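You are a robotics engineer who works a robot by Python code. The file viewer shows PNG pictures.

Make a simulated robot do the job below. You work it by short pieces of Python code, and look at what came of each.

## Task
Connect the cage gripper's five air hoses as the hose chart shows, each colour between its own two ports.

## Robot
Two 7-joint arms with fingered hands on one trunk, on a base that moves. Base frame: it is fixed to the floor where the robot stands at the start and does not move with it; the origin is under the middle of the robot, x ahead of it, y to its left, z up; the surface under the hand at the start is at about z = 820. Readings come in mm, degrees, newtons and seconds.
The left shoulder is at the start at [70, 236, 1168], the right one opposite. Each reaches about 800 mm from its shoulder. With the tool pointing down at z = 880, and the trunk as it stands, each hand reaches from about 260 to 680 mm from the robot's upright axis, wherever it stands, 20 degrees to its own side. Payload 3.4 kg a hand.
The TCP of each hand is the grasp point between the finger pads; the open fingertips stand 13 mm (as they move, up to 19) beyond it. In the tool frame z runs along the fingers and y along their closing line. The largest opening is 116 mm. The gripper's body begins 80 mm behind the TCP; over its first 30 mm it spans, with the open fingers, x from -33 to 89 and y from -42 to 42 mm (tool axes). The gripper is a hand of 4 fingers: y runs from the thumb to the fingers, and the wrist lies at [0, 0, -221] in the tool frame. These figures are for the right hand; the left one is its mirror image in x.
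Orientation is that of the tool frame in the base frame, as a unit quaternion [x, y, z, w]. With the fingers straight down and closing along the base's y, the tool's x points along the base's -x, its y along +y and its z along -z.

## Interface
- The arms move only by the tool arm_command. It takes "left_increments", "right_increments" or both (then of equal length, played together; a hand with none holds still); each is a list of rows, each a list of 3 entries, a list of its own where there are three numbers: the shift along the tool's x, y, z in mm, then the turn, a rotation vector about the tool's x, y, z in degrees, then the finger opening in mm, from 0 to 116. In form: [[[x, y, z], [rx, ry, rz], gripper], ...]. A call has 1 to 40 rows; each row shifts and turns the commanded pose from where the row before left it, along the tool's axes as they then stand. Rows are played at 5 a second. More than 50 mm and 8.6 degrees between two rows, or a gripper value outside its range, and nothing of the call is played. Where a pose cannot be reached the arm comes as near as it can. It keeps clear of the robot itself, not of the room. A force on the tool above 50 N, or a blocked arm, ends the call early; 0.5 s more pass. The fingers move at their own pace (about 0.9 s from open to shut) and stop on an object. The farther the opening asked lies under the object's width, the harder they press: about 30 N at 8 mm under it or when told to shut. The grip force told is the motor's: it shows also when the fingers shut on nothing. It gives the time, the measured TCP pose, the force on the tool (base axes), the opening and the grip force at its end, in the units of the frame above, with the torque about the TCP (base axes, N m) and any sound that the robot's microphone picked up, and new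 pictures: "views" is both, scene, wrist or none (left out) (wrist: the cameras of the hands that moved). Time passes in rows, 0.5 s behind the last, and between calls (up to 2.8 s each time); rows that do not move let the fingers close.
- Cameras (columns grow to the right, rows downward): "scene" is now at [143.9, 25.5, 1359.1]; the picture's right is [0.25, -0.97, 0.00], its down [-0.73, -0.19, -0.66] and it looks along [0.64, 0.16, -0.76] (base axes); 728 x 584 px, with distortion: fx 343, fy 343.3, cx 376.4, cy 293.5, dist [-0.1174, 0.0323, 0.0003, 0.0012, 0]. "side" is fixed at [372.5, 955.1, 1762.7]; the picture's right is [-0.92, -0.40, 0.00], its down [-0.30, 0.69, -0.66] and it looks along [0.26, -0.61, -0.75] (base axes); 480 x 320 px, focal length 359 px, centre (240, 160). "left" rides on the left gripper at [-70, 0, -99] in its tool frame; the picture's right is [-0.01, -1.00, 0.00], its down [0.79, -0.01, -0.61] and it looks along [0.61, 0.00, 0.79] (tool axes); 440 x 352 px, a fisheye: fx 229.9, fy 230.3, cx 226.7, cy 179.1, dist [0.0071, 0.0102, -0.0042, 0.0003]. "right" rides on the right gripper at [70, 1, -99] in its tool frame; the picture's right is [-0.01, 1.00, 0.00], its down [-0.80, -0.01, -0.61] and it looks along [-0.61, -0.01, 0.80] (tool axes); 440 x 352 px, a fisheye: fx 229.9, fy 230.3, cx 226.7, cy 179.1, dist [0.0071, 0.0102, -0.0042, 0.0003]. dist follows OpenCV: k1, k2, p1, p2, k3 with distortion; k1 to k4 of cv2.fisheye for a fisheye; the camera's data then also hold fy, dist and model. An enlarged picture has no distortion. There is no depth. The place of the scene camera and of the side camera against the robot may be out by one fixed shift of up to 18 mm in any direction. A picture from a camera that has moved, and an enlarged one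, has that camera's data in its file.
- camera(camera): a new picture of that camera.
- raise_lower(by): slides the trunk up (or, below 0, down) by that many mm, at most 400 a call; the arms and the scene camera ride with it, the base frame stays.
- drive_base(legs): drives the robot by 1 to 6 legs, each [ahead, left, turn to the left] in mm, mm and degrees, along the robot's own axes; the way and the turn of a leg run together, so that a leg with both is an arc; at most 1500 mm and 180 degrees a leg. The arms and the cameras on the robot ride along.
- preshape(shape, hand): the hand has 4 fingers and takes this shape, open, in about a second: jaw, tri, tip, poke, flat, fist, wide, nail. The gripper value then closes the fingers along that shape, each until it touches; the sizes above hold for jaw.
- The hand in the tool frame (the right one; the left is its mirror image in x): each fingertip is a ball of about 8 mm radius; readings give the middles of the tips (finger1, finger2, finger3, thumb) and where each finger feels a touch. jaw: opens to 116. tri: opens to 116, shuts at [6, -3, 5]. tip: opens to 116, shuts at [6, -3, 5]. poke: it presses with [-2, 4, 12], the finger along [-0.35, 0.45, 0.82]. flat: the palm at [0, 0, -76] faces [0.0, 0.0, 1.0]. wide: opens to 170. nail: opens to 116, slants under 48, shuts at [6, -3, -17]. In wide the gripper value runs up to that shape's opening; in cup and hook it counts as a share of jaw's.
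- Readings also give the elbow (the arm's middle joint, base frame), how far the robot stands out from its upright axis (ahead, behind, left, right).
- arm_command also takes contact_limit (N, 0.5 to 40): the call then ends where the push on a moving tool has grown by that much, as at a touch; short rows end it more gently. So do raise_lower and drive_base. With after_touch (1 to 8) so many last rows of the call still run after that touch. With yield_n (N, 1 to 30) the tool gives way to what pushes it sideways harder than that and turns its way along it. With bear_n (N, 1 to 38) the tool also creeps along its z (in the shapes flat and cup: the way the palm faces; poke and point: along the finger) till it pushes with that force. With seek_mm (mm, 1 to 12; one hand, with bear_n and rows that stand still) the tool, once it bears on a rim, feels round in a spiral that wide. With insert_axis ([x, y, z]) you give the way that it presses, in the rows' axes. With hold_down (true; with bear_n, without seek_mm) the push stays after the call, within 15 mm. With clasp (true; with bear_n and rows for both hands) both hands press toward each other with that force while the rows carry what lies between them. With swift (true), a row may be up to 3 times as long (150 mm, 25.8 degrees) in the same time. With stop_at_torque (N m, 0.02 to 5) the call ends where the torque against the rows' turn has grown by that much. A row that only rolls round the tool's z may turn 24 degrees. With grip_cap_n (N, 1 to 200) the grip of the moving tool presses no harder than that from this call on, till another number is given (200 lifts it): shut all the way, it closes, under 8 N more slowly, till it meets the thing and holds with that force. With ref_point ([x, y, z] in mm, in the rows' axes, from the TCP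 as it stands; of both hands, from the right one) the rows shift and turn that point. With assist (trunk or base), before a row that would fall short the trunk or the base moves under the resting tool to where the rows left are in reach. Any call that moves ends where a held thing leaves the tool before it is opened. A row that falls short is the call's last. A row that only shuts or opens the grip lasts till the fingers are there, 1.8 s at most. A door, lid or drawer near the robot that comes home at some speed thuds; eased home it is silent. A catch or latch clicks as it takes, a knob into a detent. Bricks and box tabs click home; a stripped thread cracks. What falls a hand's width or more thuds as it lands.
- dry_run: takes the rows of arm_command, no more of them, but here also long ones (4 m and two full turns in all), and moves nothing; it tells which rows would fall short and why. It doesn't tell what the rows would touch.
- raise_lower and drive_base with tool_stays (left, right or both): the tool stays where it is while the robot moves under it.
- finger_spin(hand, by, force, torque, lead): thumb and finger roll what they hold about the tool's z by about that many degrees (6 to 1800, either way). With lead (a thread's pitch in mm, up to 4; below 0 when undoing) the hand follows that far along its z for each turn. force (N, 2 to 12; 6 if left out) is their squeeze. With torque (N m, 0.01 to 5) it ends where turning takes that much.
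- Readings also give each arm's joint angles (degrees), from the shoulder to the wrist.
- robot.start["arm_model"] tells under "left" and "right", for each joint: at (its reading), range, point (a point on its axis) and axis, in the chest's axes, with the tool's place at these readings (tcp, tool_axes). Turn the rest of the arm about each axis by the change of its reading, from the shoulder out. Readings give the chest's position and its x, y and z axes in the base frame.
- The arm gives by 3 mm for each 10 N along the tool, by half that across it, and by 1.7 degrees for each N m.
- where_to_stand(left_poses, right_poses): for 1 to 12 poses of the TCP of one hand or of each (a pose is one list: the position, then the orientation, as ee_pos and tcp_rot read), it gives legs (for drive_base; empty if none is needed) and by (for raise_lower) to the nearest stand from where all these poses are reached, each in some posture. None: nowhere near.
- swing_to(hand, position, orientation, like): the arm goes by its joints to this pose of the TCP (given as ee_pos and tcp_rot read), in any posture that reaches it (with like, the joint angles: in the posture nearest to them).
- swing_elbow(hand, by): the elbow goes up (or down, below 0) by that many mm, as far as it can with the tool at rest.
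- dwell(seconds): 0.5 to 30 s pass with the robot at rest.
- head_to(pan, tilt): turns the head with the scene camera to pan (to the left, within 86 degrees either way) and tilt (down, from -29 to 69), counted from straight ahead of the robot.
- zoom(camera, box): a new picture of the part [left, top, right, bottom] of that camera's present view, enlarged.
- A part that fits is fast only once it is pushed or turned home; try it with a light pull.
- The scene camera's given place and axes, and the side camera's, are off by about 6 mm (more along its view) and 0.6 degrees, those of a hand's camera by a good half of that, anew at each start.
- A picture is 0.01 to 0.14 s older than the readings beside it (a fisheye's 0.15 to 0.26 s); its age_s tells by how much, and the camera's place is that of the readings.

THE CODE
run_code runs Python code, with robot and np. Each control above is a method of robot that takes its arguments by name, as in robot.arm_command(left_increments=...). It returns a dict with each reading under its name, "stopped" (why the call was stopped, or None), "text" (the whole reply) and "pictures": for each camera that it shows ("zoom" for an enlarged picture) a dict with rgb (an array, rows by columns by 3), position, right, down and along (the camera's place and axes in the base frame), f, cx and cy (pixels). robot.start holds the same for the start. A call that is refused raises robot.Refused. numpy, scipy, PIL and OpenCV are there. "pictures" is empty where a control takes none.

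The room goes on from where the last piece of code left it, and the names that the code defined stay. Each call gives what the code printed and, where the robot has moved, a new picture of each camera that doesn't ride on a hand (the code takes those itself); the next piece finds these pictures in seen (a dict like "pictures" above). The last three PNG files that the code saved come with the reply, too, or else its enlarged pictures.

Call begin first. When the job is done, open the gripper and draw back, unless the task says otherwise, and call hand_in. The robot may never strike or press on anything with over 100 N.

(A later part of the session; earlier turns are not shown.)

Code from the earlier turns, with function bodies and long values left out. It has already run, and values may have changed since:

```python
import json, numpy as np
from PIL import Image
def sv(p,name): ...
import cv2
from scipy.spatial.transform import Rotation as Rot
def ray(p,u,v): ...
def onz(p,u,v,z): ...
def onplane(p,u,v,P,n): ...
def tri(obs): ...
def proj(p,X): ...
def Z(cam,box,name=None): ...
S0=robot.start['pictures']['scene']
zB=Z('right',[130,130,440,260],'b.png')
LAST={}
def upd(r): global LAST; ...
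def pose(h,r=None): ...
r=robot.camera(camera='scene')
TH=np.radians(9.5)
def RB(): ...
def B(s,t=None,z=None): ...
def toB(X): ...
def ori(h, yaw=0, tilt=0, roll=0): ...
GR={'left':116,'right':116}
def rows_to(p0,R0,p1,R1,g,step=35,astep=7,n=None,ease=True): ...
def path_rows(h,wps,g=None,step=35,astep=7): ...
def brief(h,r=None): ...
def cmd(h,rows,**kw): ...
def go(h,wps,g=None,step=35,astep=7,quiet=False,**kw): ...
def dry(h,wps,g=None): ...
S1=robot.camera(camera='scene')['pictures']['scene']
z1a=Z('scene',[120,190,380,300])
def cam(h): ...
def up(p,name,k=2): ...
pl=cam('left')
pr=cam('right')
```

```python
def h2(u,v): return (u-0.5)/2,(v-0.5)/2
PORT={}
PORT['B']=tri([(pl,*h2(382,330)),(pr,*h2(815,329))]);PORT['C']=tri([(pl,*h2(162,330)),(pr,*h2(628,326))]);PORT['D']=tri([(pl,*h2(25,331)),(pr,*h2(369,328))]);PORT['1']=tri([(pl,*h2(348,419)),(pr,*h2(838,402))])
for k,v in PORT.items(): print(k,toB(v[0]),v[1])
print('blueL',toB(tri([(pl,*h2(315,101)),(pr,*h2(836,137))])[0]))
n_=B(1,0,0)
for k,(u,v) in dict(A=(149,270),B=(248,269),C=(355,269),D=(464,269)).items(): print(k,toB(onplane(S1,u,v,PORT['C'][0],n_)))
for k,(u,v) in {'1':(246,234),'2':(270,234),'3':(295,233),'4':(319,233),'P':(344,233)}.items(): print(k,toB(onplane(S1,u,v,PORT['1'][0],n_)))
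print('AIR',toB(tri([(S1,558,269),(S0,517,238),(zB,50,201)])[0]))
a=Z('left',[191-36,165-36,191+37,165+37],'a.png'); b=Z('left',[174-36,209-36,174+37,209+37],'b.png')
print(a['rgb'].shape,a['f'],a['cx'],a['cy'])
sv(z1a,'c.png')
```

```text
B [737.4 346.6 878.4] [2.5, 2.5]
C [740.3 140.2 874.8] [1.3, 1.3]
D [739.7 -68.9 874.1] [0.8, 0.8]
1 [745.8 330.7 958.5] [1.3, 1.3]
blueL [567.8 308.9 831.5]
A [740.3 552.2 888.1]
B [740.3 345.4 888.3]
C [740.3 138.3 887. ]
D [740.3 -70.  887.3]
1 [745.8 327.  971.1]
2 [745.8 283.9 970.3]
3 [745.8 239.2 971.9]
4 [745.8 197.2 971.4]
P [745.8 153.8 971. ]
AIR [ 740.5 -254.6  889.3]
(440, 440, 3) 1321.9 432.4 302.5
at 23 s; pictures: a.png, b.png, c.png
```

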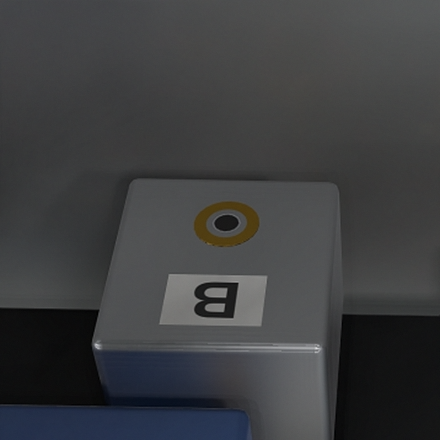

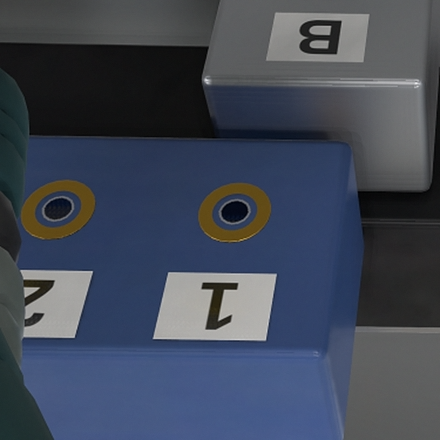

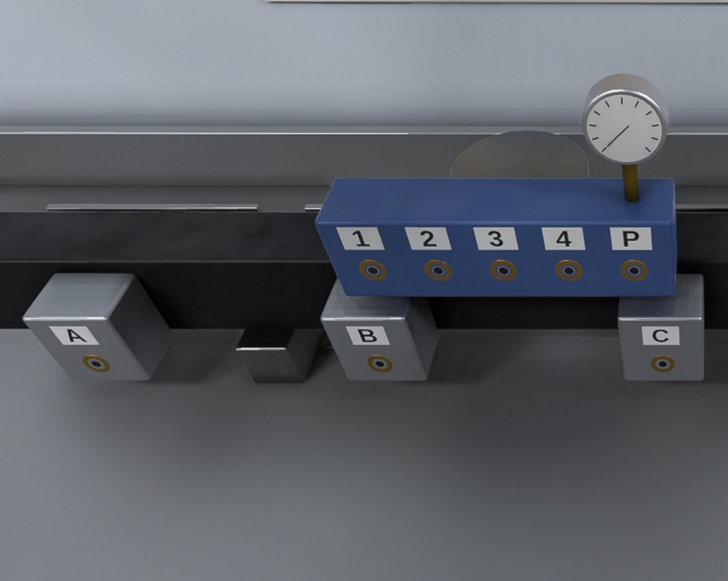

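```python
P0={'A':(740,555,876),'B':(740,347,876),'C':(740,139,876),'D':(740,-69,876),'AIR':(740,-256,877),'1':(746,330,959),'2':(746,286,959),'3':(746,242,959),'4':(746,198,959),'P':(746,154,959)}
PORT={k:B(v) for k,v in P0.items()}
def ring(z,guess,rpx):
    im=z['rgb'].astype(float)
    sc=(im[...,0]-im[...,2])/(im[...,0]+im[...,2]+10)
    m=(cv2.GaussianBlur(sc,(0,0),0.7)>0.16).astype(np.uint8)
    cs,hi=cv2.findContours(m,cv2.RETR_CCOMP,cv2.CHAIN_APPROX_NONE)
    best=None
    for i,c in enumerate(cs):
        if hi[0][i][3]!=-1 or hi[0][i][2]==-1 or len(c)<30: continue
        e=cv2.fitEllipse(c)
        if not(0.7*2*rpx<max(e[1])<1.35*2*rpx): continue
        if abs(cv2.contourArea(c)/(np.pi/4*e[1][0]*e[1][1])-1)>0.06: continue
        # inner
        j=hi[0][i][2]; inn=[]
        while j!=-1: inn.append(cs[j]); j=hi[0][j][0]
        ci=max(inn,key=cv2.contourArea)
        if len(ci)<12: continue
        ei=cv2.fitEllipse(ci)
        if np.hypot(ei[0][0]-e[0][0],ei[0][1]-e[0][1])>0.15*rpx: continue
        d=np.hypot(e[0][0]-guess[0],e[0][1]-guess[1])
        if d<2.3*rpx and (best is None or d<best[0]): best=(d,e,ei)
    return best
OBS=[]
def meta(p): return {k:v for k,v in p.items() if k!='rgb'}
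def zat(camn,X,full=None,half=None,name=None):
    full=full or cam(camn)
    H,W=full['rgb'].shape[:2]
    u,v=proj(full,X)
    hw=half or W/12; hh=hw*(H/W if camn in('scene','side') else 1)
    if not(5<u<W-5 and 5<v<H-5): return None
    u=np.clip(u,hw,W-hw); v=np.clip(v,hh,H-hh)
    return Z(camn,[u-hw,v-hh,u+hw,v+hh],name)
def collect(camn,keys=None):
    full=cam(camn); got=[]
    for k in keys or PORT:
        X=PORT[k]
        if np.dot(X-full['position'],full['along'])/np.linalg.norm(X-full['position'])<0.65: continue
        try: z=zat(camn,X,full)
        except robot.Refused as e: continue
        if z is None: continue
        g=proj(z,X); dist=np.dot(X-z['position'],z['along'])
        b=ring(z,g,8.7*z['f']/dist)
        if b:
            c=(np.array(b[1][0])+np.array(b[2][0]))/2
            OBS.append((camn,meta(z),k,c,LAST['time'],max(b[1][1])*dist/z['f'])); got.append((k,np.round(c-g).tolist()))
    return got
print(collect('left')); print(collect('right')); print(collect('scene'))
for wl,wr in [((640,500,960,15,15),(640,-140,960,-15,15)),((660,340,930,0,10),(660,-60,930,0,10))]:
    go('left',[(B(wl[:3]),ori('left',wl[3],wl[4]))]); go('right',[(B(wr[:3]),ori('right',wr[3],wr[4]))]); upd(robot.dwell(seconds=0.5))
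    print(collect('left')); print(collect('right'))
up(cam('left'),'a.png');up(cam('right'),'b.png')
```

```text
[('A', [-13.0, 17.0]), ('B', [-1.0, 13.0]), ('C', [5.0, 3.0]), ('1', [8.0, 7.0]), ('2', [11.0, 5.0])]
[('B', [9.0, -4.0]), ('C', [6.0, -3.0]), ('D', [1.0, -0.0])]
[('A', [-8.0, -20.0]), ('B', [-4.0, -22.0]), ('C', [-1.0, -22.0]), ('D', [3.0, -21.0]), ('AIR', [7.0, -18.0]), ('1', [-2.0, -26.0]), ('2', [-2.0, -26.0]), ('3', [-2.0, -26.0]), ('4', [-2.0, -27.0]), ('P', [-2.0, -27.0])]
left t=24.9 B=[639.1 500.6 960.5] yaw,pitch,roll=[ 14.8 -15.1   0. ] F=[ 0.3  0.1 -0.4] gap=115.7 gf=0.0 stop=None j=[-36.9, 111.2, 28.4, 104.8, 93.3, -64.7, -46.8] el=[ 299.4  583.3 1243.5]
right t=27.4 B=[ 640.6 -137.1  961.1] yaw,pitch,roll=[-15.  -15.1   0.3] F=[-0.2 -0.2 -0.3] gap=116.0 gf=0.0 stop=None j=[107.2, 55.9, -108.7, 111.9, 82.9, -76.9, -18.8] el=[ 382.7 -353.2 1211. ]
[('A', [8.0, 5.0]), ('B', [21.0, 7.0]), ('1', [42.0, -2.0])]
[('D', [8.0, 1.0]), ('AIR', [3.0, 1.0])]
left t=30.3 B=[661.2 339.8 930.9] yaw,pitch,roll=[  0.  -10.    0.1] F=[ 0.4 -1.1 -0.8] gap=115.7 gf=0.1 stop=None j=[-54.0, 136.7, 39.9, 102.3, 104.0, -56.4, -43.4] el=[ 400.2  506.5 1276.1]
right t=31.4 B=[659.6 -60.4 930.4] yaw,pitch,roll=[-0.3 -9.7 -0.2] F=[-0.1  0.1  0. ] gap=116.0 gf=0.1 stop=None j=[100.5, 40.9, -106.1, 100.1, 87.6, -74.6, -30.5] el=[ 433.5 -297.6 1202.9]
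[('A', [-4.0, 7.0]), ('B', [15.0, 16.0]), ('C', [27.0, 10.0]), ('1', [26.0, -7.0]), ('4', [46.0, -4.0])]
[('D', [7.0, 5.0])]
at 32 s; pictures: scene, side, a.png, b.png
```

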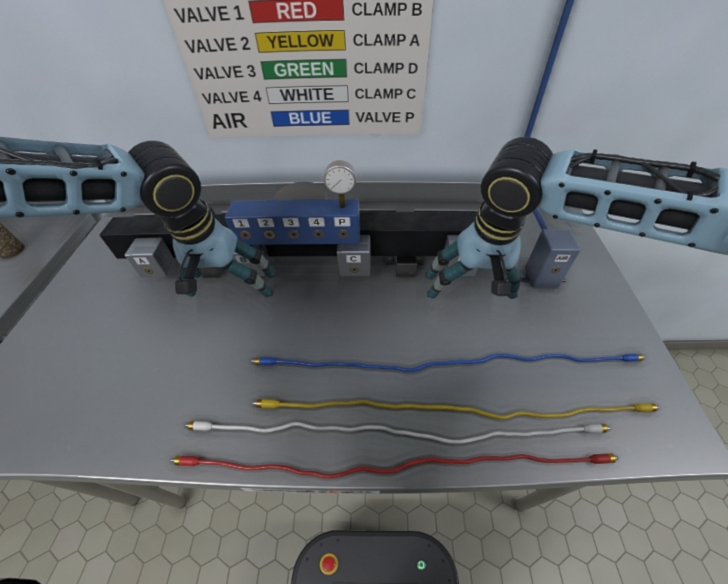

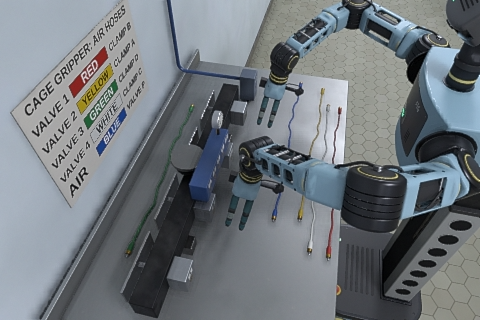

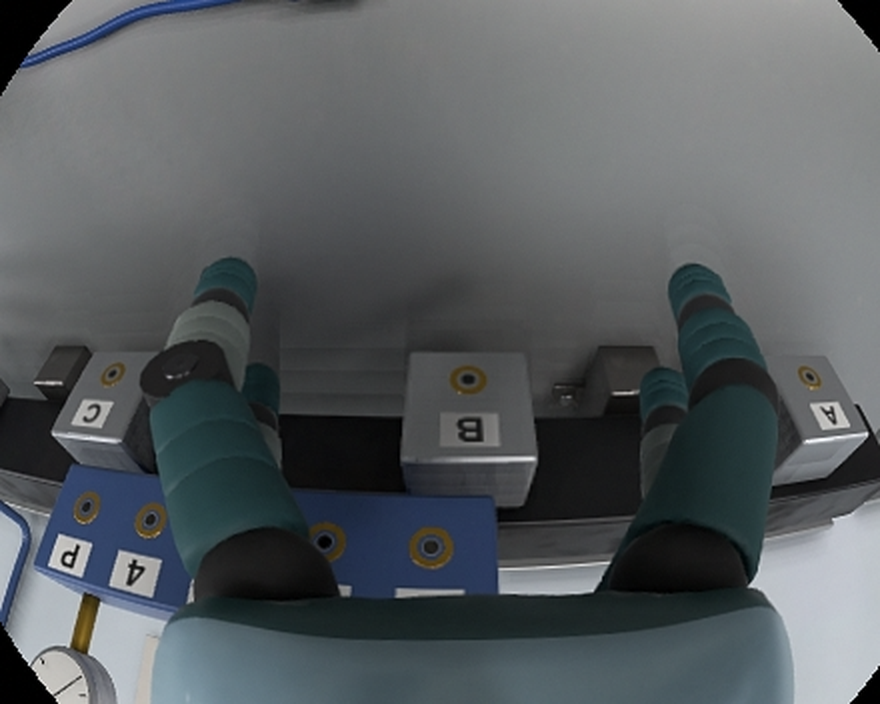

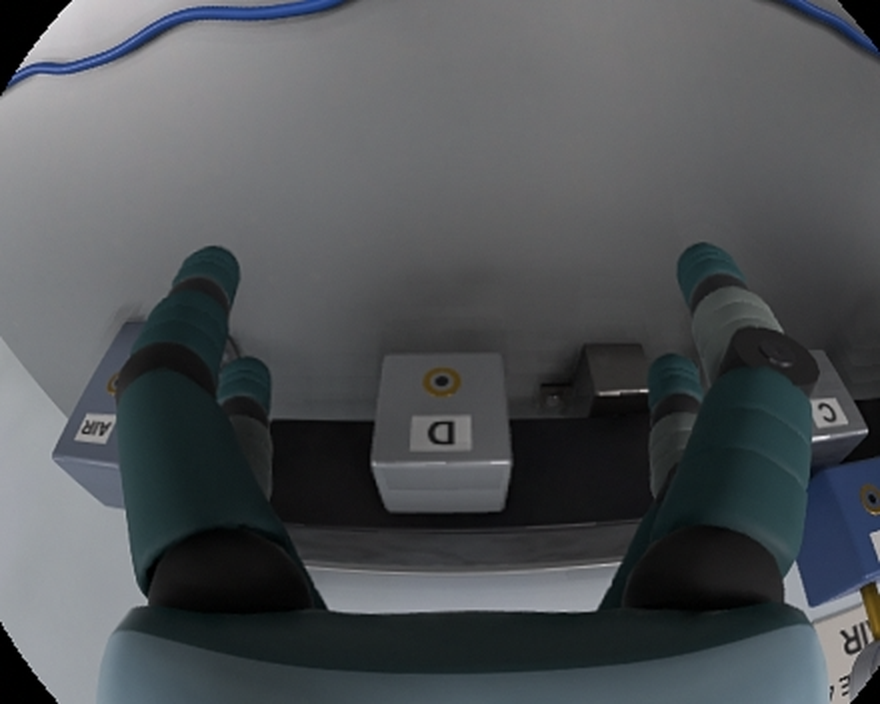

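```python
def view(h,w,roll=0):
    go(h,[(B(w[:3]),ori(h,w[3],w[4],roll))],quiet=True); upd(robot.dwell(seconds=0.5)); print(brief(h)[:75],LAST['stopped'],[k for k,_ in collect(h)])
view('right',(650,-200,930,-35,10))
view('right',(660,-250,900,0,35))
view('right',(640,-100,950,35,10))
view('left',(640,470,980,-35,10))
view('left',(660,540,910,0,35))
view('left',(640,480,950,35,5))
view('right',(620,60,1000,35,20))
view('right',(660,170,1000,0,25))
view('right',(650,230,980,0,0))
view('right',(650,140,920,-20,20))
view('right',(600,-150,1020,0,10))
view('left',(640,300,1000,-35,15))
view('left',(660,240,1000,0,25))
view('left',(650,180,950,0,5))
view('left',(620,260,1020,30,20))
view('left',(580,450,1020,0,10))
```

```text
right t=33.9 B=[ 653.7 -203.2  929.3] yaw,pitch,roll=[-34.9 -10.1   0.3] F= None ['AIR']
right t=36.5 B=[ 657.9 -250.7  901.1] yaw,pitch,roll=[  0.5 -34.8  -0.4] F= None ['AIR']
right t=39.0 B=[640.3 -98.7 949.1] yaw,pitch,roll=[ 34.9 -10.1   0.1] F=[ 0 None ['C', 'D']
left t=41.3 B=[640.6 470.6 977.9] yaw,pitch,roll=[-35.   -9.9  -0.1] F=[ 0. None ['B', '1', '2']
left t=43.9 B=[660.8 538.7 910.3] yaw,pitch,roll=[ -0.  -35.3   0.1] F=[-0. None ['A', 'B']
left t=46.4 B=[640.6 481.8 949.9] yaw,pitch,roll=[35.2 -4.7  0. ] F=[-0.3   None ['A']
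right t=48.5 B=[621.   61.3 999.1] yaw,pitch,roll=[ 34.9 -19.8  -0.3] F=[ 0 None ['B', 'C', '1', '2', '3', '4', 'P']
right t=50.8 B=[ 657.3  167.9 1003.2] yaw,pitch,roll=[  0.1 -25.    0.2] F= None ['B', 'C', 'D', '3', '4', 'P']
right t=53.2 B=[652.5 230.8 979.5] yaw,pitch,roll=[ 0.1 -0.7  0.1] F=[-0.2  None ['C', '2', '3', '4', 'P']
right t=55.8 B=[650.5 138.4 917.8] yaw,pitch,roll=[-20.2 -19.7   0.3] F=[ 0 None ['C', 'AIR', 'P']
right t=58.7 B=[ 598.  -150.8 1022.4] yaw,pitch,roll=[  0.1 -10.3  -0.3] F= None ['D', 'AIR']
left t=62.0 B=[638.9 299.8 999.7] yaw,pitch,roll=[-35.4 -15.2  -0. ] F=[-0. None ['B', 'C', '2', '3', '4', 'P']
left t=64.5 B=[ 659.3  239.1 1000.5] yaw,pitch,roll=[ -0.1 -24.7   0.2] F=[ None ['B', 'C', '1', '2', '3', '4', 'P']
  !! left hand out of reach, approached as far as the arm can: row 2 (row 2: joint 1, 2 at its end (1 is at the shoulder); short by 11.0 mm and 2.0 degrees)
left t=65.9 B=[651.3 207.4 971.8] yaw,pitch,roll=[ -0.  -14.3  -0. ] F=[-0. None ['C', 'D', '2', '3', '4', 'P']
left t=68.0 B=[ 620.1  261.5 1022.6] yaw,pitch,roll=[ 30.1 -19.7  -0.1] F=[ None ['B', 'C', '1', '2', '3', 'P']
left t=70.2 B=[ 580.1  452.4 1018.8] yaw,pitch,roll=[  0.2 -10.2  -0.1] F=[ None ['A', 'B', 'C', '4', 'P']
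at 70 s; pictures: scene, side, 248_zoom.png, 249_zoom.png, 250_zoom.png
```

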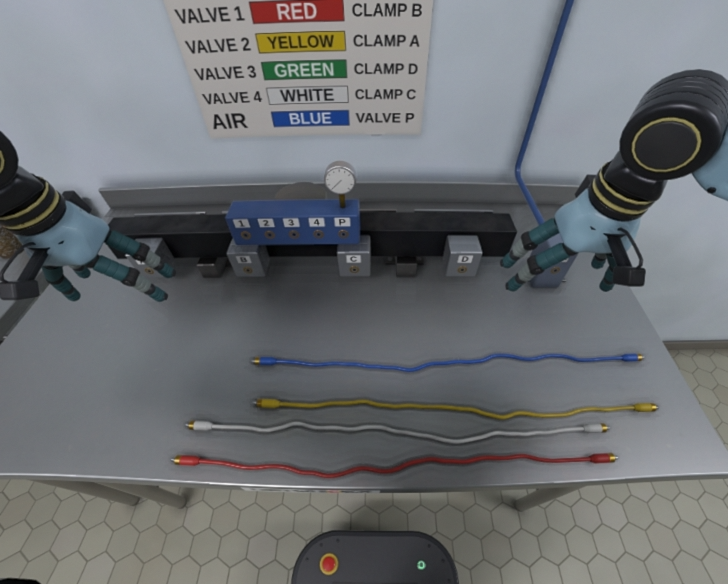

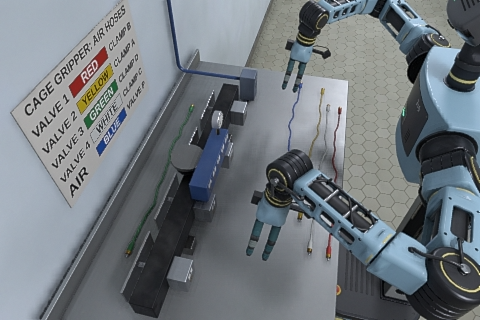

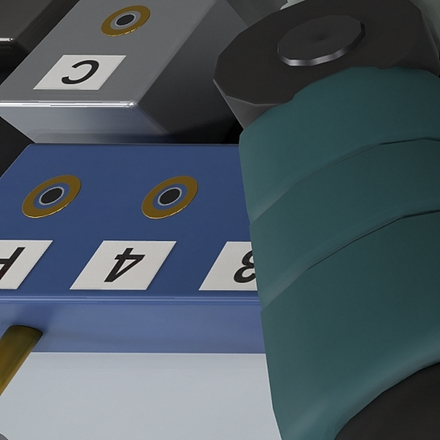

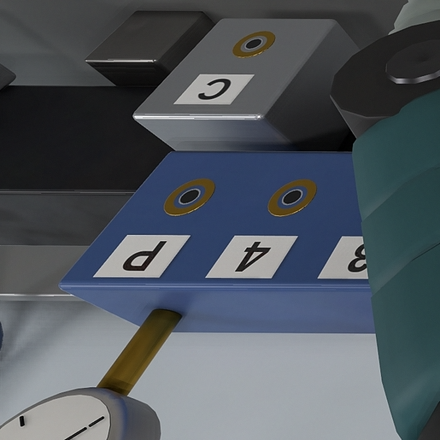

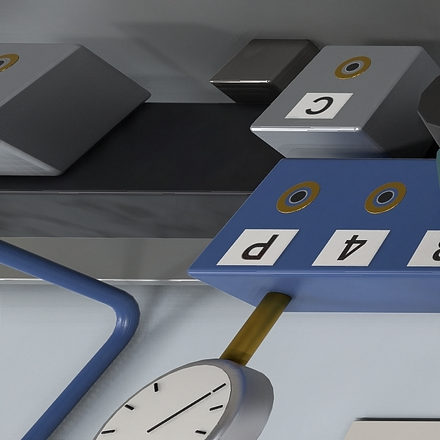

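```python
from scipy.optimize import least_squares
CAL={c:np.zeros(6) for c in['left','right','scene']}
def fix(p,camn,cal=None):
    c=CAL[camn] if cal is None else cal
    M=np.stack([p['right'],p['down'],p['along']],1).astype(float)
    U,_,Vt=np.linalg.svd(M); M=U@Vt
    q=dict(p); q['position']=np.array(p['position'])+(M@c[:3] if camn!='scene' else c[:3])
    M2=M@Rot.from_rotvec(np.radians(c[3:])).as_matrix()
    q['right'],q['down'],q['along']=M2.T
    return q
KEYS=list(P0)
def solve():
    views=sorted(set((o[0],o[4]) for o in OBS))
    def res(x,full=False):
        P=x[:30].reshape(10,3); cal={c:x[30+6*i:36+6*i] for i,c in enumerate(['left','right','scene'])}
        vj=x[48:].reshape(-1,6)
        out=[]
        for camn,p,k,c,t,_ in OBS:
            q=fix(p,camn,cal[camn]+vj[views.index((camn,t))])
            X=P[KEYS.index(k)]-q['position']; zc=X@q['along']
            u=np.array([X@q['right'],X@q['down']])/zc*q['f']+[q['cx'],q['cy']]
            out+=list((u-c)/1.0)
        if full: return np.array(out).reshape(-1,2)
        for c in cal: out+=list(cal[c][:3]/(3 if c!='scene' else 12))+list(cal[c][3:]/(0.4 if c!='scene' else .6))
        out+=list((vj/[.3,.3,.3,.07,.07,.07]).ravel())
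        return np.array(out)
    x0=np.r_[np.array([PORT[k] for k in KEYS]).ravel(),CAL['left'],CAL['right'],CAL['scene'],np.zeros(6*len(views))]
    s=least_squares(res,x0,loss='soft_l1')
    cov=np.linalg.inv(s.jac.T@s.jac); sd=np.sqrt(np.diag(cov))
    np.set_printoptions(precision=2)
    for i,k in enumerate(KEYS): PORT[k]=s.x[3*i:3*i+3]; print(k,toB(PORT[k]),sd[3*i:3*i+3],sum(o[2]==k for o in OBS))
    for i,c in enumerate(['left','right','scene']): CAL[c]=s.x[30+6*i:36+6*i]; print(c,CAL[c],sd[30+6*i:36+6*i])
    e=res(s.x,True); print('rms px',e.std(),np.abs(e).max()); print('view jitter',s.x[48:].reshape(-1,6).std(0))
    np.set_printoptions(precision=1)
solve(); print('ring dia',np.median([o[5] for o in OBS]))
```

```text
A [738.52 554.22 874.69] [0.7  0.63 1.01] 7
B [740.03 346.74 874.43] [0.44 0.47 1.07] 13
C [741.61 138.77 873.77] [0.43 0.48 1.  ] 14
D [742.93 -69.8  873.4 ] [0.52 0.5  1.07] 8
AIR [ 743.88 -258.02  873.36] [0.71 0.57 1.05] 6
1 [750.22 330.77 954.32] [0.44 0.49 1.03] 8
2 [750.48 286.87 954.23] [0.43 0.49 1.02] 9
3 [750.82 242.93 954.17] [0.43 0.49 1.02] 8
4 [751.2  198.87 954.05] [0.42 0.49 1.  ] 9
P [751.54 154.82 953.97] [0.43 0.49 1.  ] 10
left [-3.   -1.77 -3.71  0.31  0.04 -0.12] [0.55 1.   0.65 0.11 0.08 0.06]
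right [-2.12 -0.36  4.75 -0.    0.03  0.06] [0.58 0.96 0.7  0.11 0.08 0.06]
scene [-0.88 -1.36 -8.43 -0.07 -0.07 -0.25] [2.18 1.27 2.35 0.27 0.11 0.09]
rms px 0.3541215875310765 2.343464397144004
view jitter [0.3  0.28 0.19 0.06 0.12 0.11]
ring dia 18.2261156529649
at 70 s; pictures: none, as the robot has not moved
```

```python
TH=np.radians(9.89)
for k in KEYS: print(k,toB(PORT[k]))
def C_(camn): return fix(cam(camn),camn)
def ZZ(camn,X,half=None,name=None):
    z=zat(camn,X,C_(camn),half,name); return fix(z,camn)
S=C_('scene')
for nm,u,v in [('blueL',252,361),('blueR',645,357),('yelL',254,403),('yelR',660,407),('whL',187,425),('whR',610,428),('redL',173,460),('redR',619,458)]:
    print(nm,toB(onz(S,u,v,828)))
go('right',[(B(572,-340,930),ori('right',-90,0))],g=50)
upd(robot.dwell(seconds=0.5))
pr=C_('right'); up(pr,'a.png')
v1=ZZ('right',B(572,-385,828),50,'b.png')
s1=ZZ('scene',B(572,-385,828),60,'c.png')
```

```text
A [742.3 549.2 874.7]
B [742.4 341.7 874.4]
C [742.5 133.7 873.8]
D [742.4 -74.9 873.4]
AIR [ 742.1 -263.1  873.4]
1 [752.5 325.7 954.3]
2 [752.4 281.8 954.2]
3 [752.5 237.8 954.2]
4 [752.5 193.8 954. ]
P [752.6 149.7 954. ]
blueL [569.9 307.4 828. ]
blueR [ 569.  -397.8  828. ]
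yelL [494.3 288.  828. ]
yelR [ 475.1 -377.2  828. ]
whL [455.2 388.5 828. ]
whR [ 445.2 -274.1  828. ]
redL [402.2 393.7 828. ]
redR [ 400.  -269.8  828. ]
right t=73.8 B=[ 572.1 -338.6  929.4] yaw,pitch,roll=[-90.1  -0.1  -0.1] F=[-0.6  0.8  0.7] gap=49.3 gf=0.0 stop=None j=[95.0, 82.1, -98.4, 100.9, 90.0, -86.4, 18.4] el=[ 275.1 -410.5 1172.1]
at 74 s; pictures: scene, side, a.png, b.png, c.png
```

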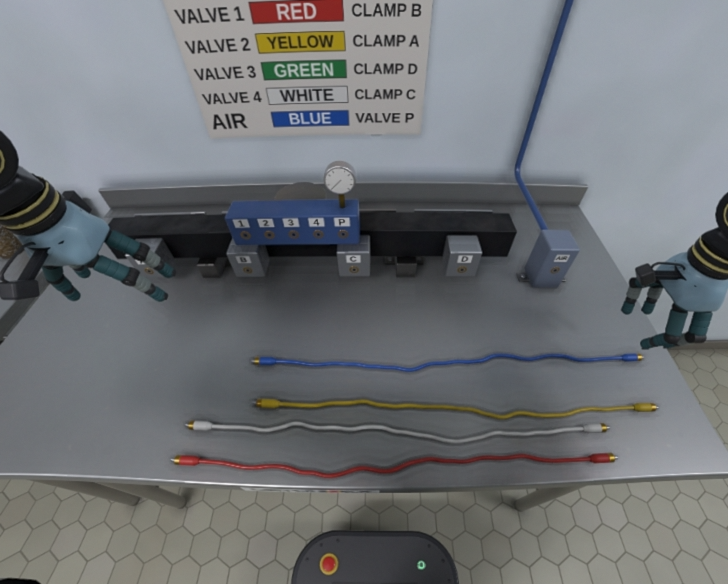

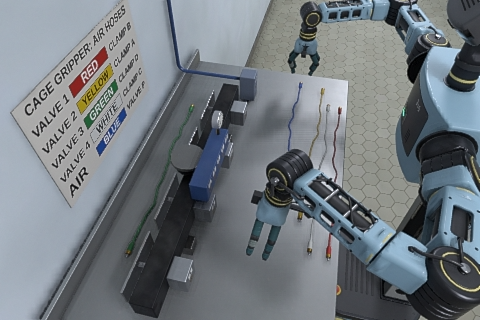

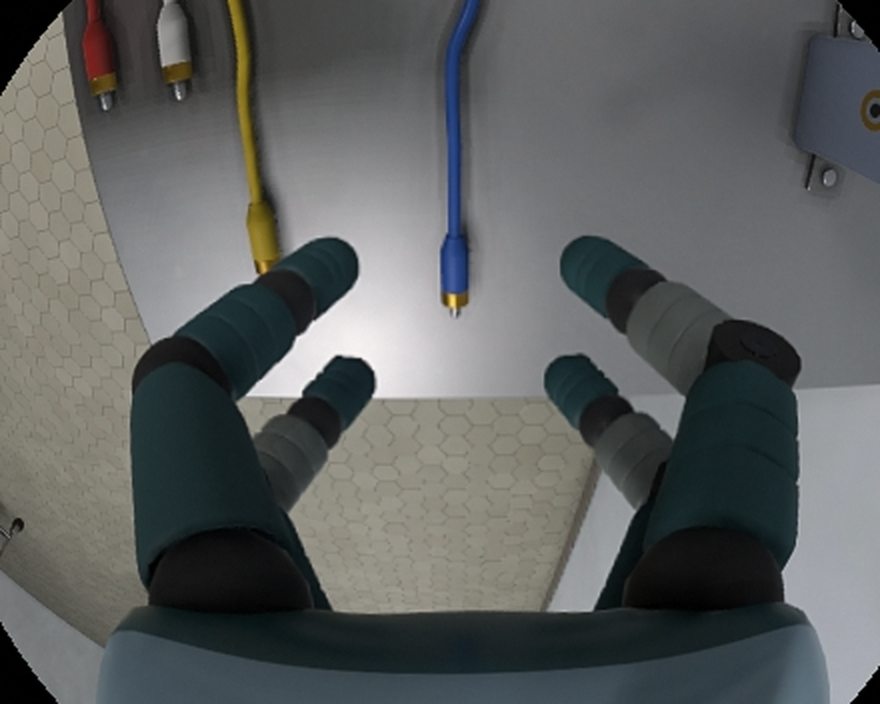

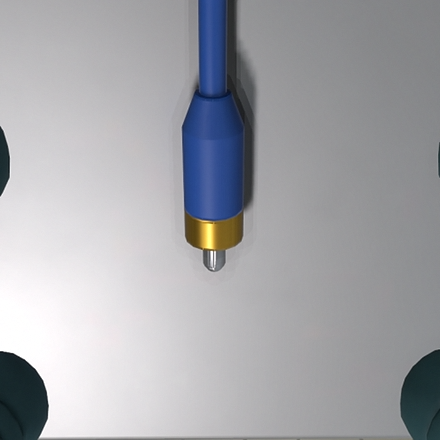

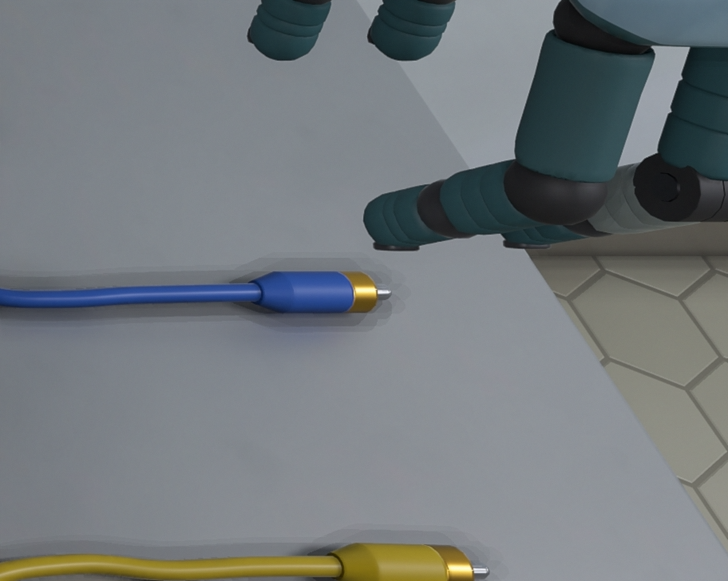

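```python
print(toB(tri([(v1,214,269),(s1,390,293)])[0]),tri([(v1,214,269),(s1,390,293)])[1]); print(toB(tri([(v1,212,95),(s1,258,293)])[0]))
go('right',[(B(572,-415,880),ori('right',-90,-20))],g=50)
upd(robot.dwell(seconds=0.5))
v2=ZZ('right',B(569,-375,828),60,'a.png'); print(toB(v2['position']))
Image.fromarray(v2['rgb']).resize((880,880),Image.LANCZOS).save('a.png')
```

```text
[ 570.7 -399.7  823.7] [0.2, 0.2]
[ 570.5 -354.1  824.6]
right t=75.6 B=[ 571.  -414.6  880.8] yaw,pitch,roll=[-90.3  20.3  -0.3] F=[0.8 1.  0. ] gap=49.3 gf=0.1 stop=None j=[85.5, 79.2, -100.8, 68.6, 115.0, -80.4, -15.5] el=[ 286.  -405.7 1164.8]
[ 570.4 -382.3  992.1]
at 76 s; pictures: scene, side, a.png
```

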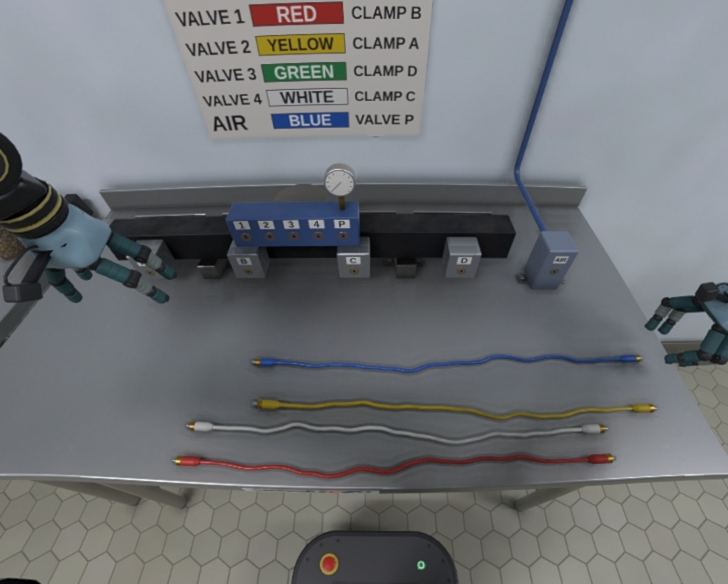

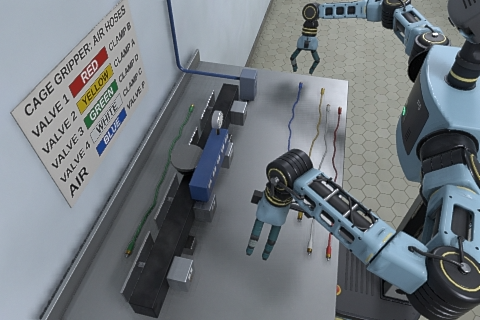

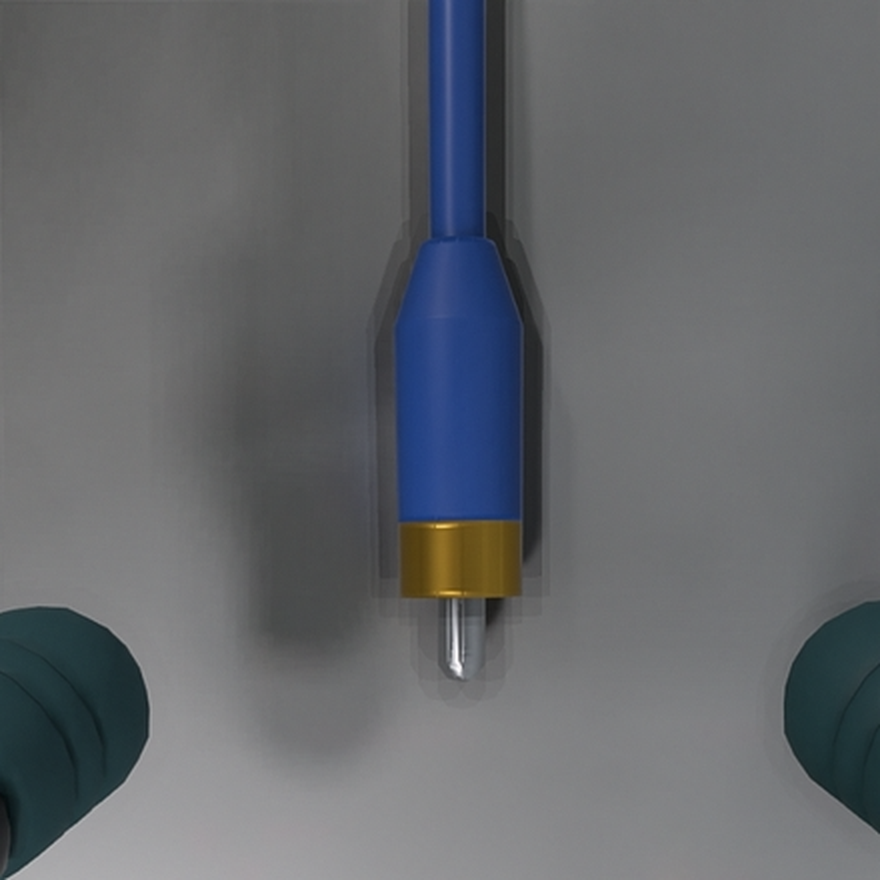

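```python
X,e=tri([(v1,214,269),(s1,390,293),(v2,*h2(461,680))]); print(toB(X),e)
zc=X[2]
for nm,u,v in [('tip',461,681),('pinL',439,630),('pinR',485,630),('collar front L',401,597),('collar front R',522,597),('collar back L',399,521),('collar back R',522,521),('body back L',396,322),('body back R',524,322),('taper end L',423,241),('taper end R',495,241),('hose L',430,100),('hose R',484,100)]:
    print(nm,toB(onz(v2,*h2(u,v),zc)))
# fingertip check
p,R=pose('right'); pr=C_('right')
im=Image.fromarray(pr['rgb']).resize((1320,1056),Image.LANCZOS)
from PIL import ImageDraw
d=ImageDraw.Draw(im)
for f in LAST['right_fingertips']:
    Xf=p+R@np.array(f); u,v=proj(pr,Xf); rr=8*pr['f']/np.linalg.norm(Xf-pr['position'])
    d.ellipse([3*(u-rr)+1,3*(v-rr)+1,3*(u+rr)+1,3*(v+rr)+1],outline='red')
im.save('a.png')
```

```text
[ 570.3 -396.2  827.5] [0.9, 1.6, 1.5]
tip [ 571.3 -395.1  827.5]
pinL [ 568.9 -389.5  827.5]
pinR [ 574.1 -389.5  827.5]
collar front L [ 564.7 -385.8  827.5]
collar front R [ 578.2 -386.   827.5]
collar back L [ 564.6 -377.8  827.5]
collar back R [ 578.2 -377.9  827.5]
body back L [ 564.8 -357.7  827.5]
body back R [ 578.4 -357.9  827.5]
taper end L [ 567.8 -350.   827.5]
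taper end R [ 575.3 -350.1  827.5]
hose L [ 568.7 -337.1  827.5]
hose R [ 574.2 -337.2  827.5]
at 76 s; pictures: a.png
```

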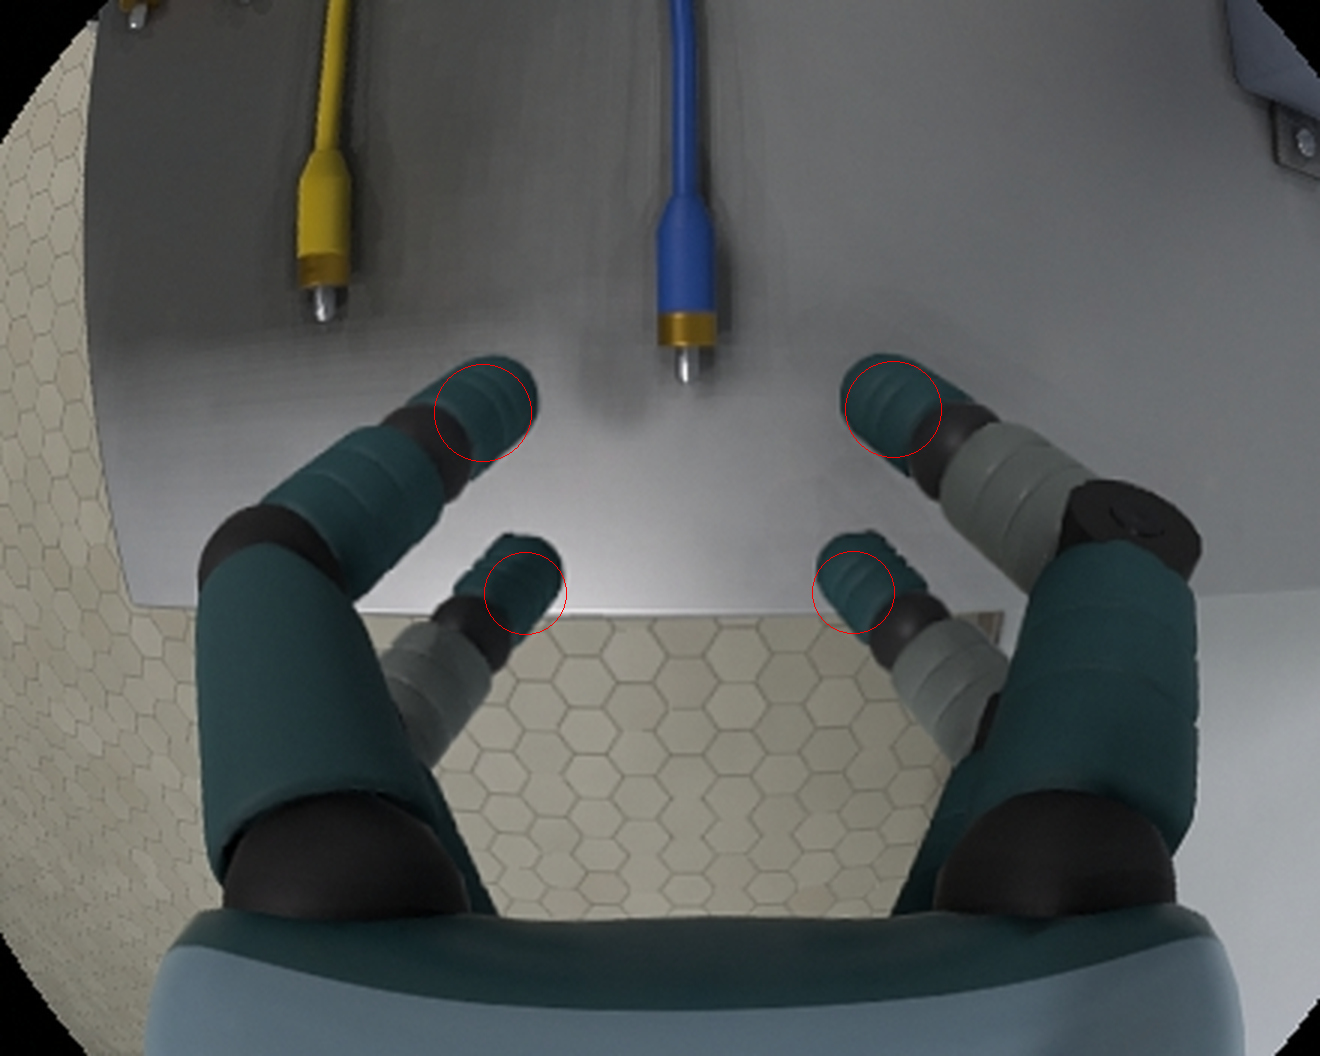

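```python
def sgn(h): return -1 if h=='right' else 1   # tool x sign that points forward (to the plug's tip)
def settle(h,p,R,g=None,tol=0.5,n=3):
    for i in range(n):
        q,Rq=pose(h)
        if np.linalg.norm(q-p)<tol and np.degrees(np.linalg.norm(Rot.from_matrix(Rq.T@R).as_rotvec()))<0.4: break
        rows=path_rows(h,[(p,R)],g); cmd(h,rows+[[[0,0,0],[0,0,0],rows[-1][2]]])
tipB=np.array([571.2,-395.3,827]); yaw=-90
d=np.array([np.cos(np.radians(yaw)),np.sin(np.radians(yaw)),0])
tcp=tipB-d*(9+20+19)
R=ori('right',yaw,0)
go('right',[(B(tcp[0],tcp[1],850),R)],g=34)
settle('right',B(tcp[0],tcp[1],845),R); print(brief('right'))
up(C_('right'),'a.png')
r=cmd('right',[[[0,0,2],[0,0,0],34]]*9,contact_limit=3); print(r['text'])
up(C_('right'),'b.png'); ZZ('scene',B(572,-375,828),60,'c.png');
```

```text
right t=77.3 B=[ 570.8 -347.4  847.3] yaw,pitch,roll=[-89.4  -0.3  -0. ] F=[ 1.1  0.3 -0.5] gap=32.9 gf=0.0 stop=None j=[85.6, 79.3, -103.0, 96.5, 86.8, -72.8, 16.8] el=[ 284.3 -405.9 1160.1]
right t=79.0 B=[ 571.2 -346.3  844.5] yaw,pitch,roll=[-89.9  -0.4   0.2] F=[0.3 0.2 0.5] gap=33.5 gf=0.1 stop=None j=[85.2, 79.6, -103.1, 97.0, 86.5, -72.2, 17.6] el=[ 285.1 -406.1 1159.1]
time: 81.1
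left_ee_pos: [498.1, 541.6, 1018.8]
left_tcp_rot: [0.992, 0.084, 0.089, -0.007]
left_wrist_force: [0.2, 0.3, 0.3]
left_torque: [0.02, 0.02, 0.0]
left_finger_gap: 115.7
left_grasp_force: 0.1
left_shape: jaw
left_fingertips: [[-19.3, 66.0, 5.4], [19.6, 65.4, 4.6], [19.0, -66.0, 3.8], [-19.0, -65.5, 4.8]]
left_joint angles: [-44.3, 99.7, 53.0, 116.6, 94.0, -85.7, -55.4]
left_elbow: [171.9, 635.9, 1206.4]
right_ee_pos: [621.2, -240.5, 833.0]
right_tcp_rot: [0.643, 0.766, 0.0, 0.003]
right_wrist_force: [-0.1, -1.1, 0.1]
right_torque: [-0.02, -0.04, 0.01]
right_finger_gap: 33.7
right_grasp_force: 0.1
right_shape: jaw
right_fingertips: [[19.1, 25.2, 4.1], [-19.1, 24.8, 4.6], [-19.1, -25.3, 5.1], [19.1, -24.8, 5.4]]
right_joint angles: [83.8, 79.0, -103.4, 96.5, 86.1, -70.5, 17.8]
right_elbow: [348.8, -349.0, 1155.5]
right joints allow a turn about the tool's z of: [150.0, -190.0]
trunk travel left (down, up): [-680.0, 260.0]
robot x, y, heading: [125.5, 121.8, 9.3]
stands out: [493.0, 263.0, 569.0, 559.0]
chest position: [126.1, 119.6, 1173.6]
chest axes: [[0.9867, 0.1626, -0.0021], [-0.1626, 0.9867, 0.0002], [0.0021, 0.0002, 1.0]]
head pan, tilt: [0.0, 50.0]
stopped in row 8 (right hand): the force on the tool changed by as much as was asked; the commanded pose now lies on the row's line, as far along as the tool got
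at 81 s; pictures: scene, side, a.png, b.png, c.png
```

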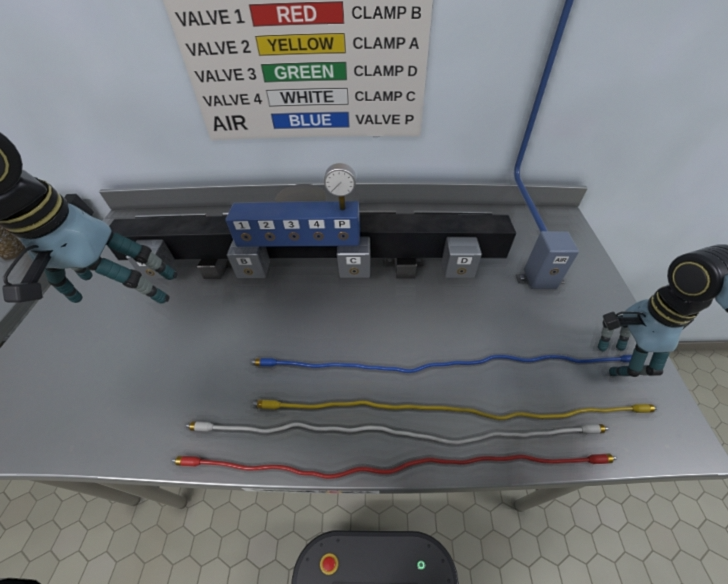

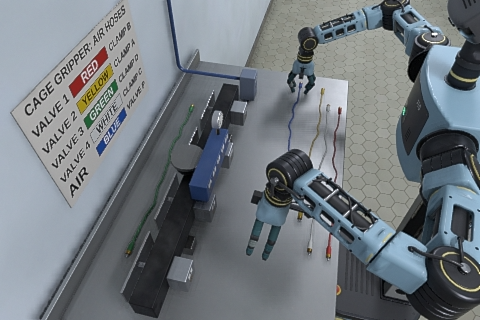

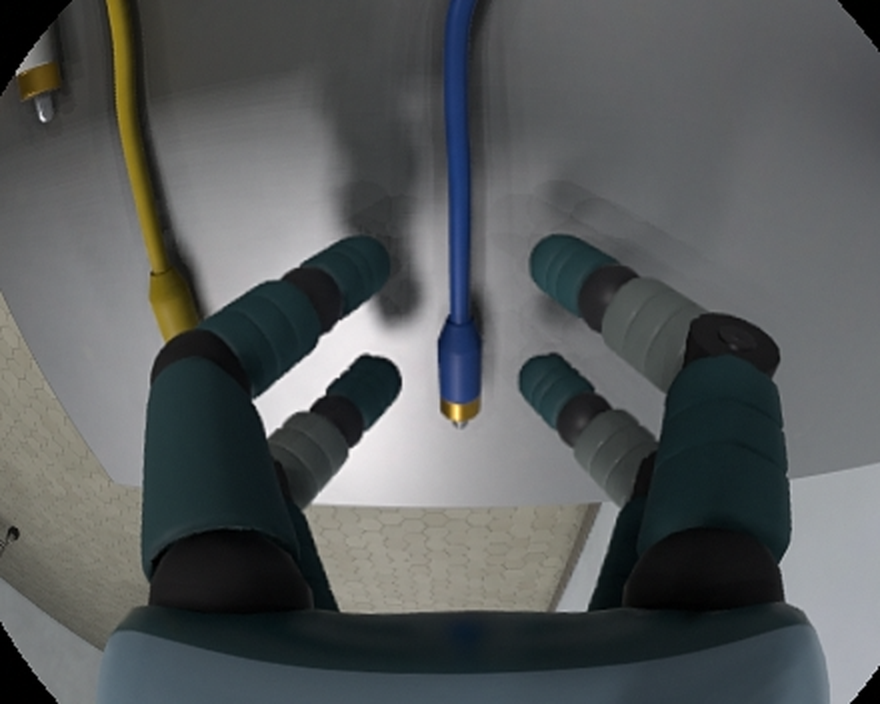

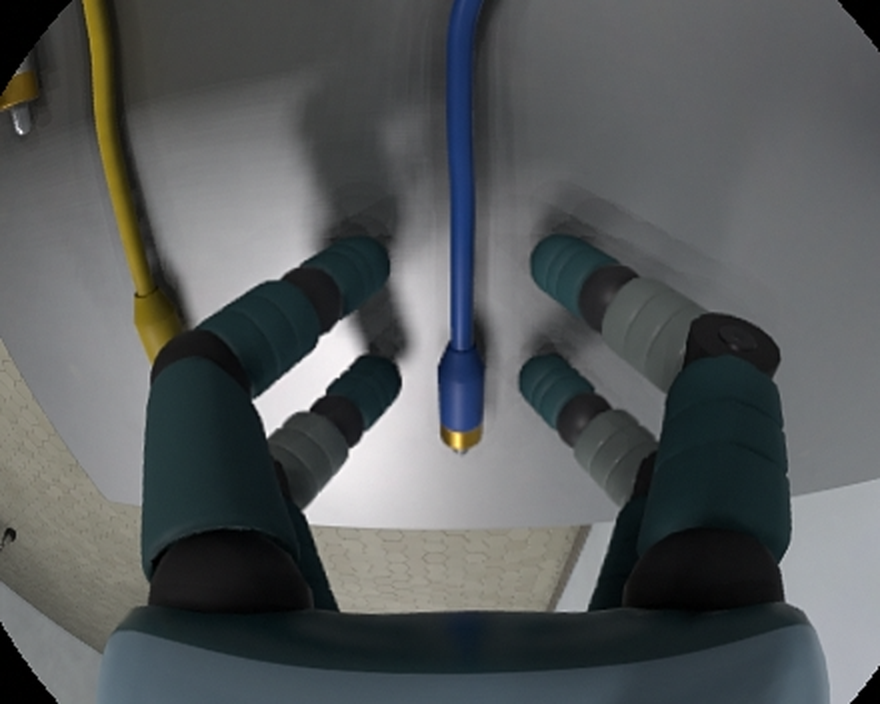

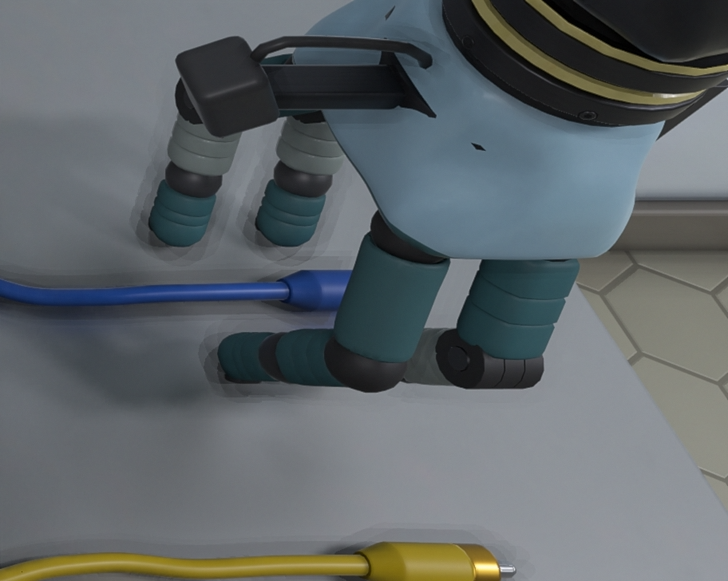

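```python
pr=C_('right'); p,R=pose('right')
for nm,u,v in [('rear',461,350),('collar back edge',461,432)]:
    X=onz(pr,*h2(u,v),827 if nm=='rear' else 833.7); print(nm,toB(X),R.T@(X-p))
r=cmd('right',[[[0,0,-1.5],[0,0,0],34],[[-5,0,0],[0,0,0],34],[[0,0,1],[0,0,0],34]]); print(brief('right'))
r=cmd('right',[[[0,0,0],[0,0,0],20],[[0,0,0],[0,0,0],0],[[0,0,0],[0,0,0],0],[[0,0,0],[0,0,0],0]]); print(brief('right'),r['right_fingertips']); print([l for l in r['text'].split('\n') if 'touch' in l or 'feel' in l])
up(C_('right'),'a.png')
r=cmd('right',[[[0,0,-8],[0,0,0],0]]*5); print(r['text'])
up(C_('right'),'b.png'); ZZ('scene',B(572,-365,868),60,'c.png');
```

```text
rear [ 569.7 -352.4  827. ] [-8.8 -1.   6. ]
collar back edge [ 569.6 -378.2  833.7] [-34.6  -1.1  -0.5]
right t=82.1 B=[ 571.  -350.4  835. ] yaw,pitch,roll=[-89.9  -0.3   0.4] F=[-0.8 -0.2 -0.2] gap=33.7 gf=0.0 stop=None j=[83.7, 79.2, -103.2, 95.6, 86.4, -70.5, 16.7] el=[ 283.9 -403.4 1158.1]
right t=84.5 B=[ 571.5 -350.3  836.3] yaw,pitch,roll=[-89.9  -0.4   0.3] F=[-0.3 -0.3  2. ] gap=1.7 gf=5.8 stop=None j=[83.8, 79.2, -103.1, 95.7, 86.3, -70.7, 16.8] el=[ 288.6 -404.5 1158.1] [[19.1, 7.8, 5.9], [-19.0, 10.1, 2.6], [-19.3, -9.6, 1.9], [18.7, -9.3, 5.5]]
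['right_touch: [-, [-19.3, 6.2, 5.4], [-19.4, -4.8, 4.6], -]']
time: 86.2
left_ee_pos: [498.1, 541.6, 1018.9]
left_tcp_rot: [0.992, 0.084, 0.089, -0.007]
left_wrist_force: [-0.1, 0.0, 0.9]
left_torque: [0.01, -0.01, 0.01]
left_finger_gap: 115.7
left_grasp_force: 0.1
left_shape: jaw
left_fingertips: [[-19.3, 66.0, 5.4], [19.6, 65.4, 4.6], [19.0, -66.0, 3.8], [-19.0, -65.5, 4.8]]
left_joint angles: [-44.3, 99.7, 53.0, 116.6, 94.0, -85.7, -55.4]
left_elbow: [172.1, 637.3, 1210.9]
right_ee_pos: [622.5, -247.4, 874.4]
right_tcp_rot: [0.643, 0.766, 0.002, 0.001]
right_wrist_force: [-0.4, 0.2, -0.5]
right_torque: [0.0, -0.03, 0.01]
right_finger_gap: 0.3
right_grasp_force: 10.6
right_shape: jaw
right_fingertips: [[18.8, 8.4, 6.3], [-19.3, 7.1, 1.7], [-18.8, -5.9, 0.4], [18.7, -9.3, 5.5]]
right_joint angles: [86.7, 81.6, -99.7, 98.2, 87.6, -76.8, 16.4]
right_elbow: [341.4, -353.4, 1166.6]
right joints allow a turn about the tool's z of: [150.0, -180.0]
trunk travel left (down, up): [-680.0, 260.0]
robot x, y, heading: [125.5, 121.8, 9.3]
stands out: [484.0, 263.0, 569.0, 561.0]
chest position: [127.2, 120.3, 1173.4]
chest axes: [[0.9867, 0.1626, -0.0021], [-0.1626, 0.9867, 0.0002], [0.0021, 0.0001, 1.0]]
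head pan, tilt: [0.0, 50.0]
at 86 s; pictures: scene, side, a.png, b.png, c.png
```

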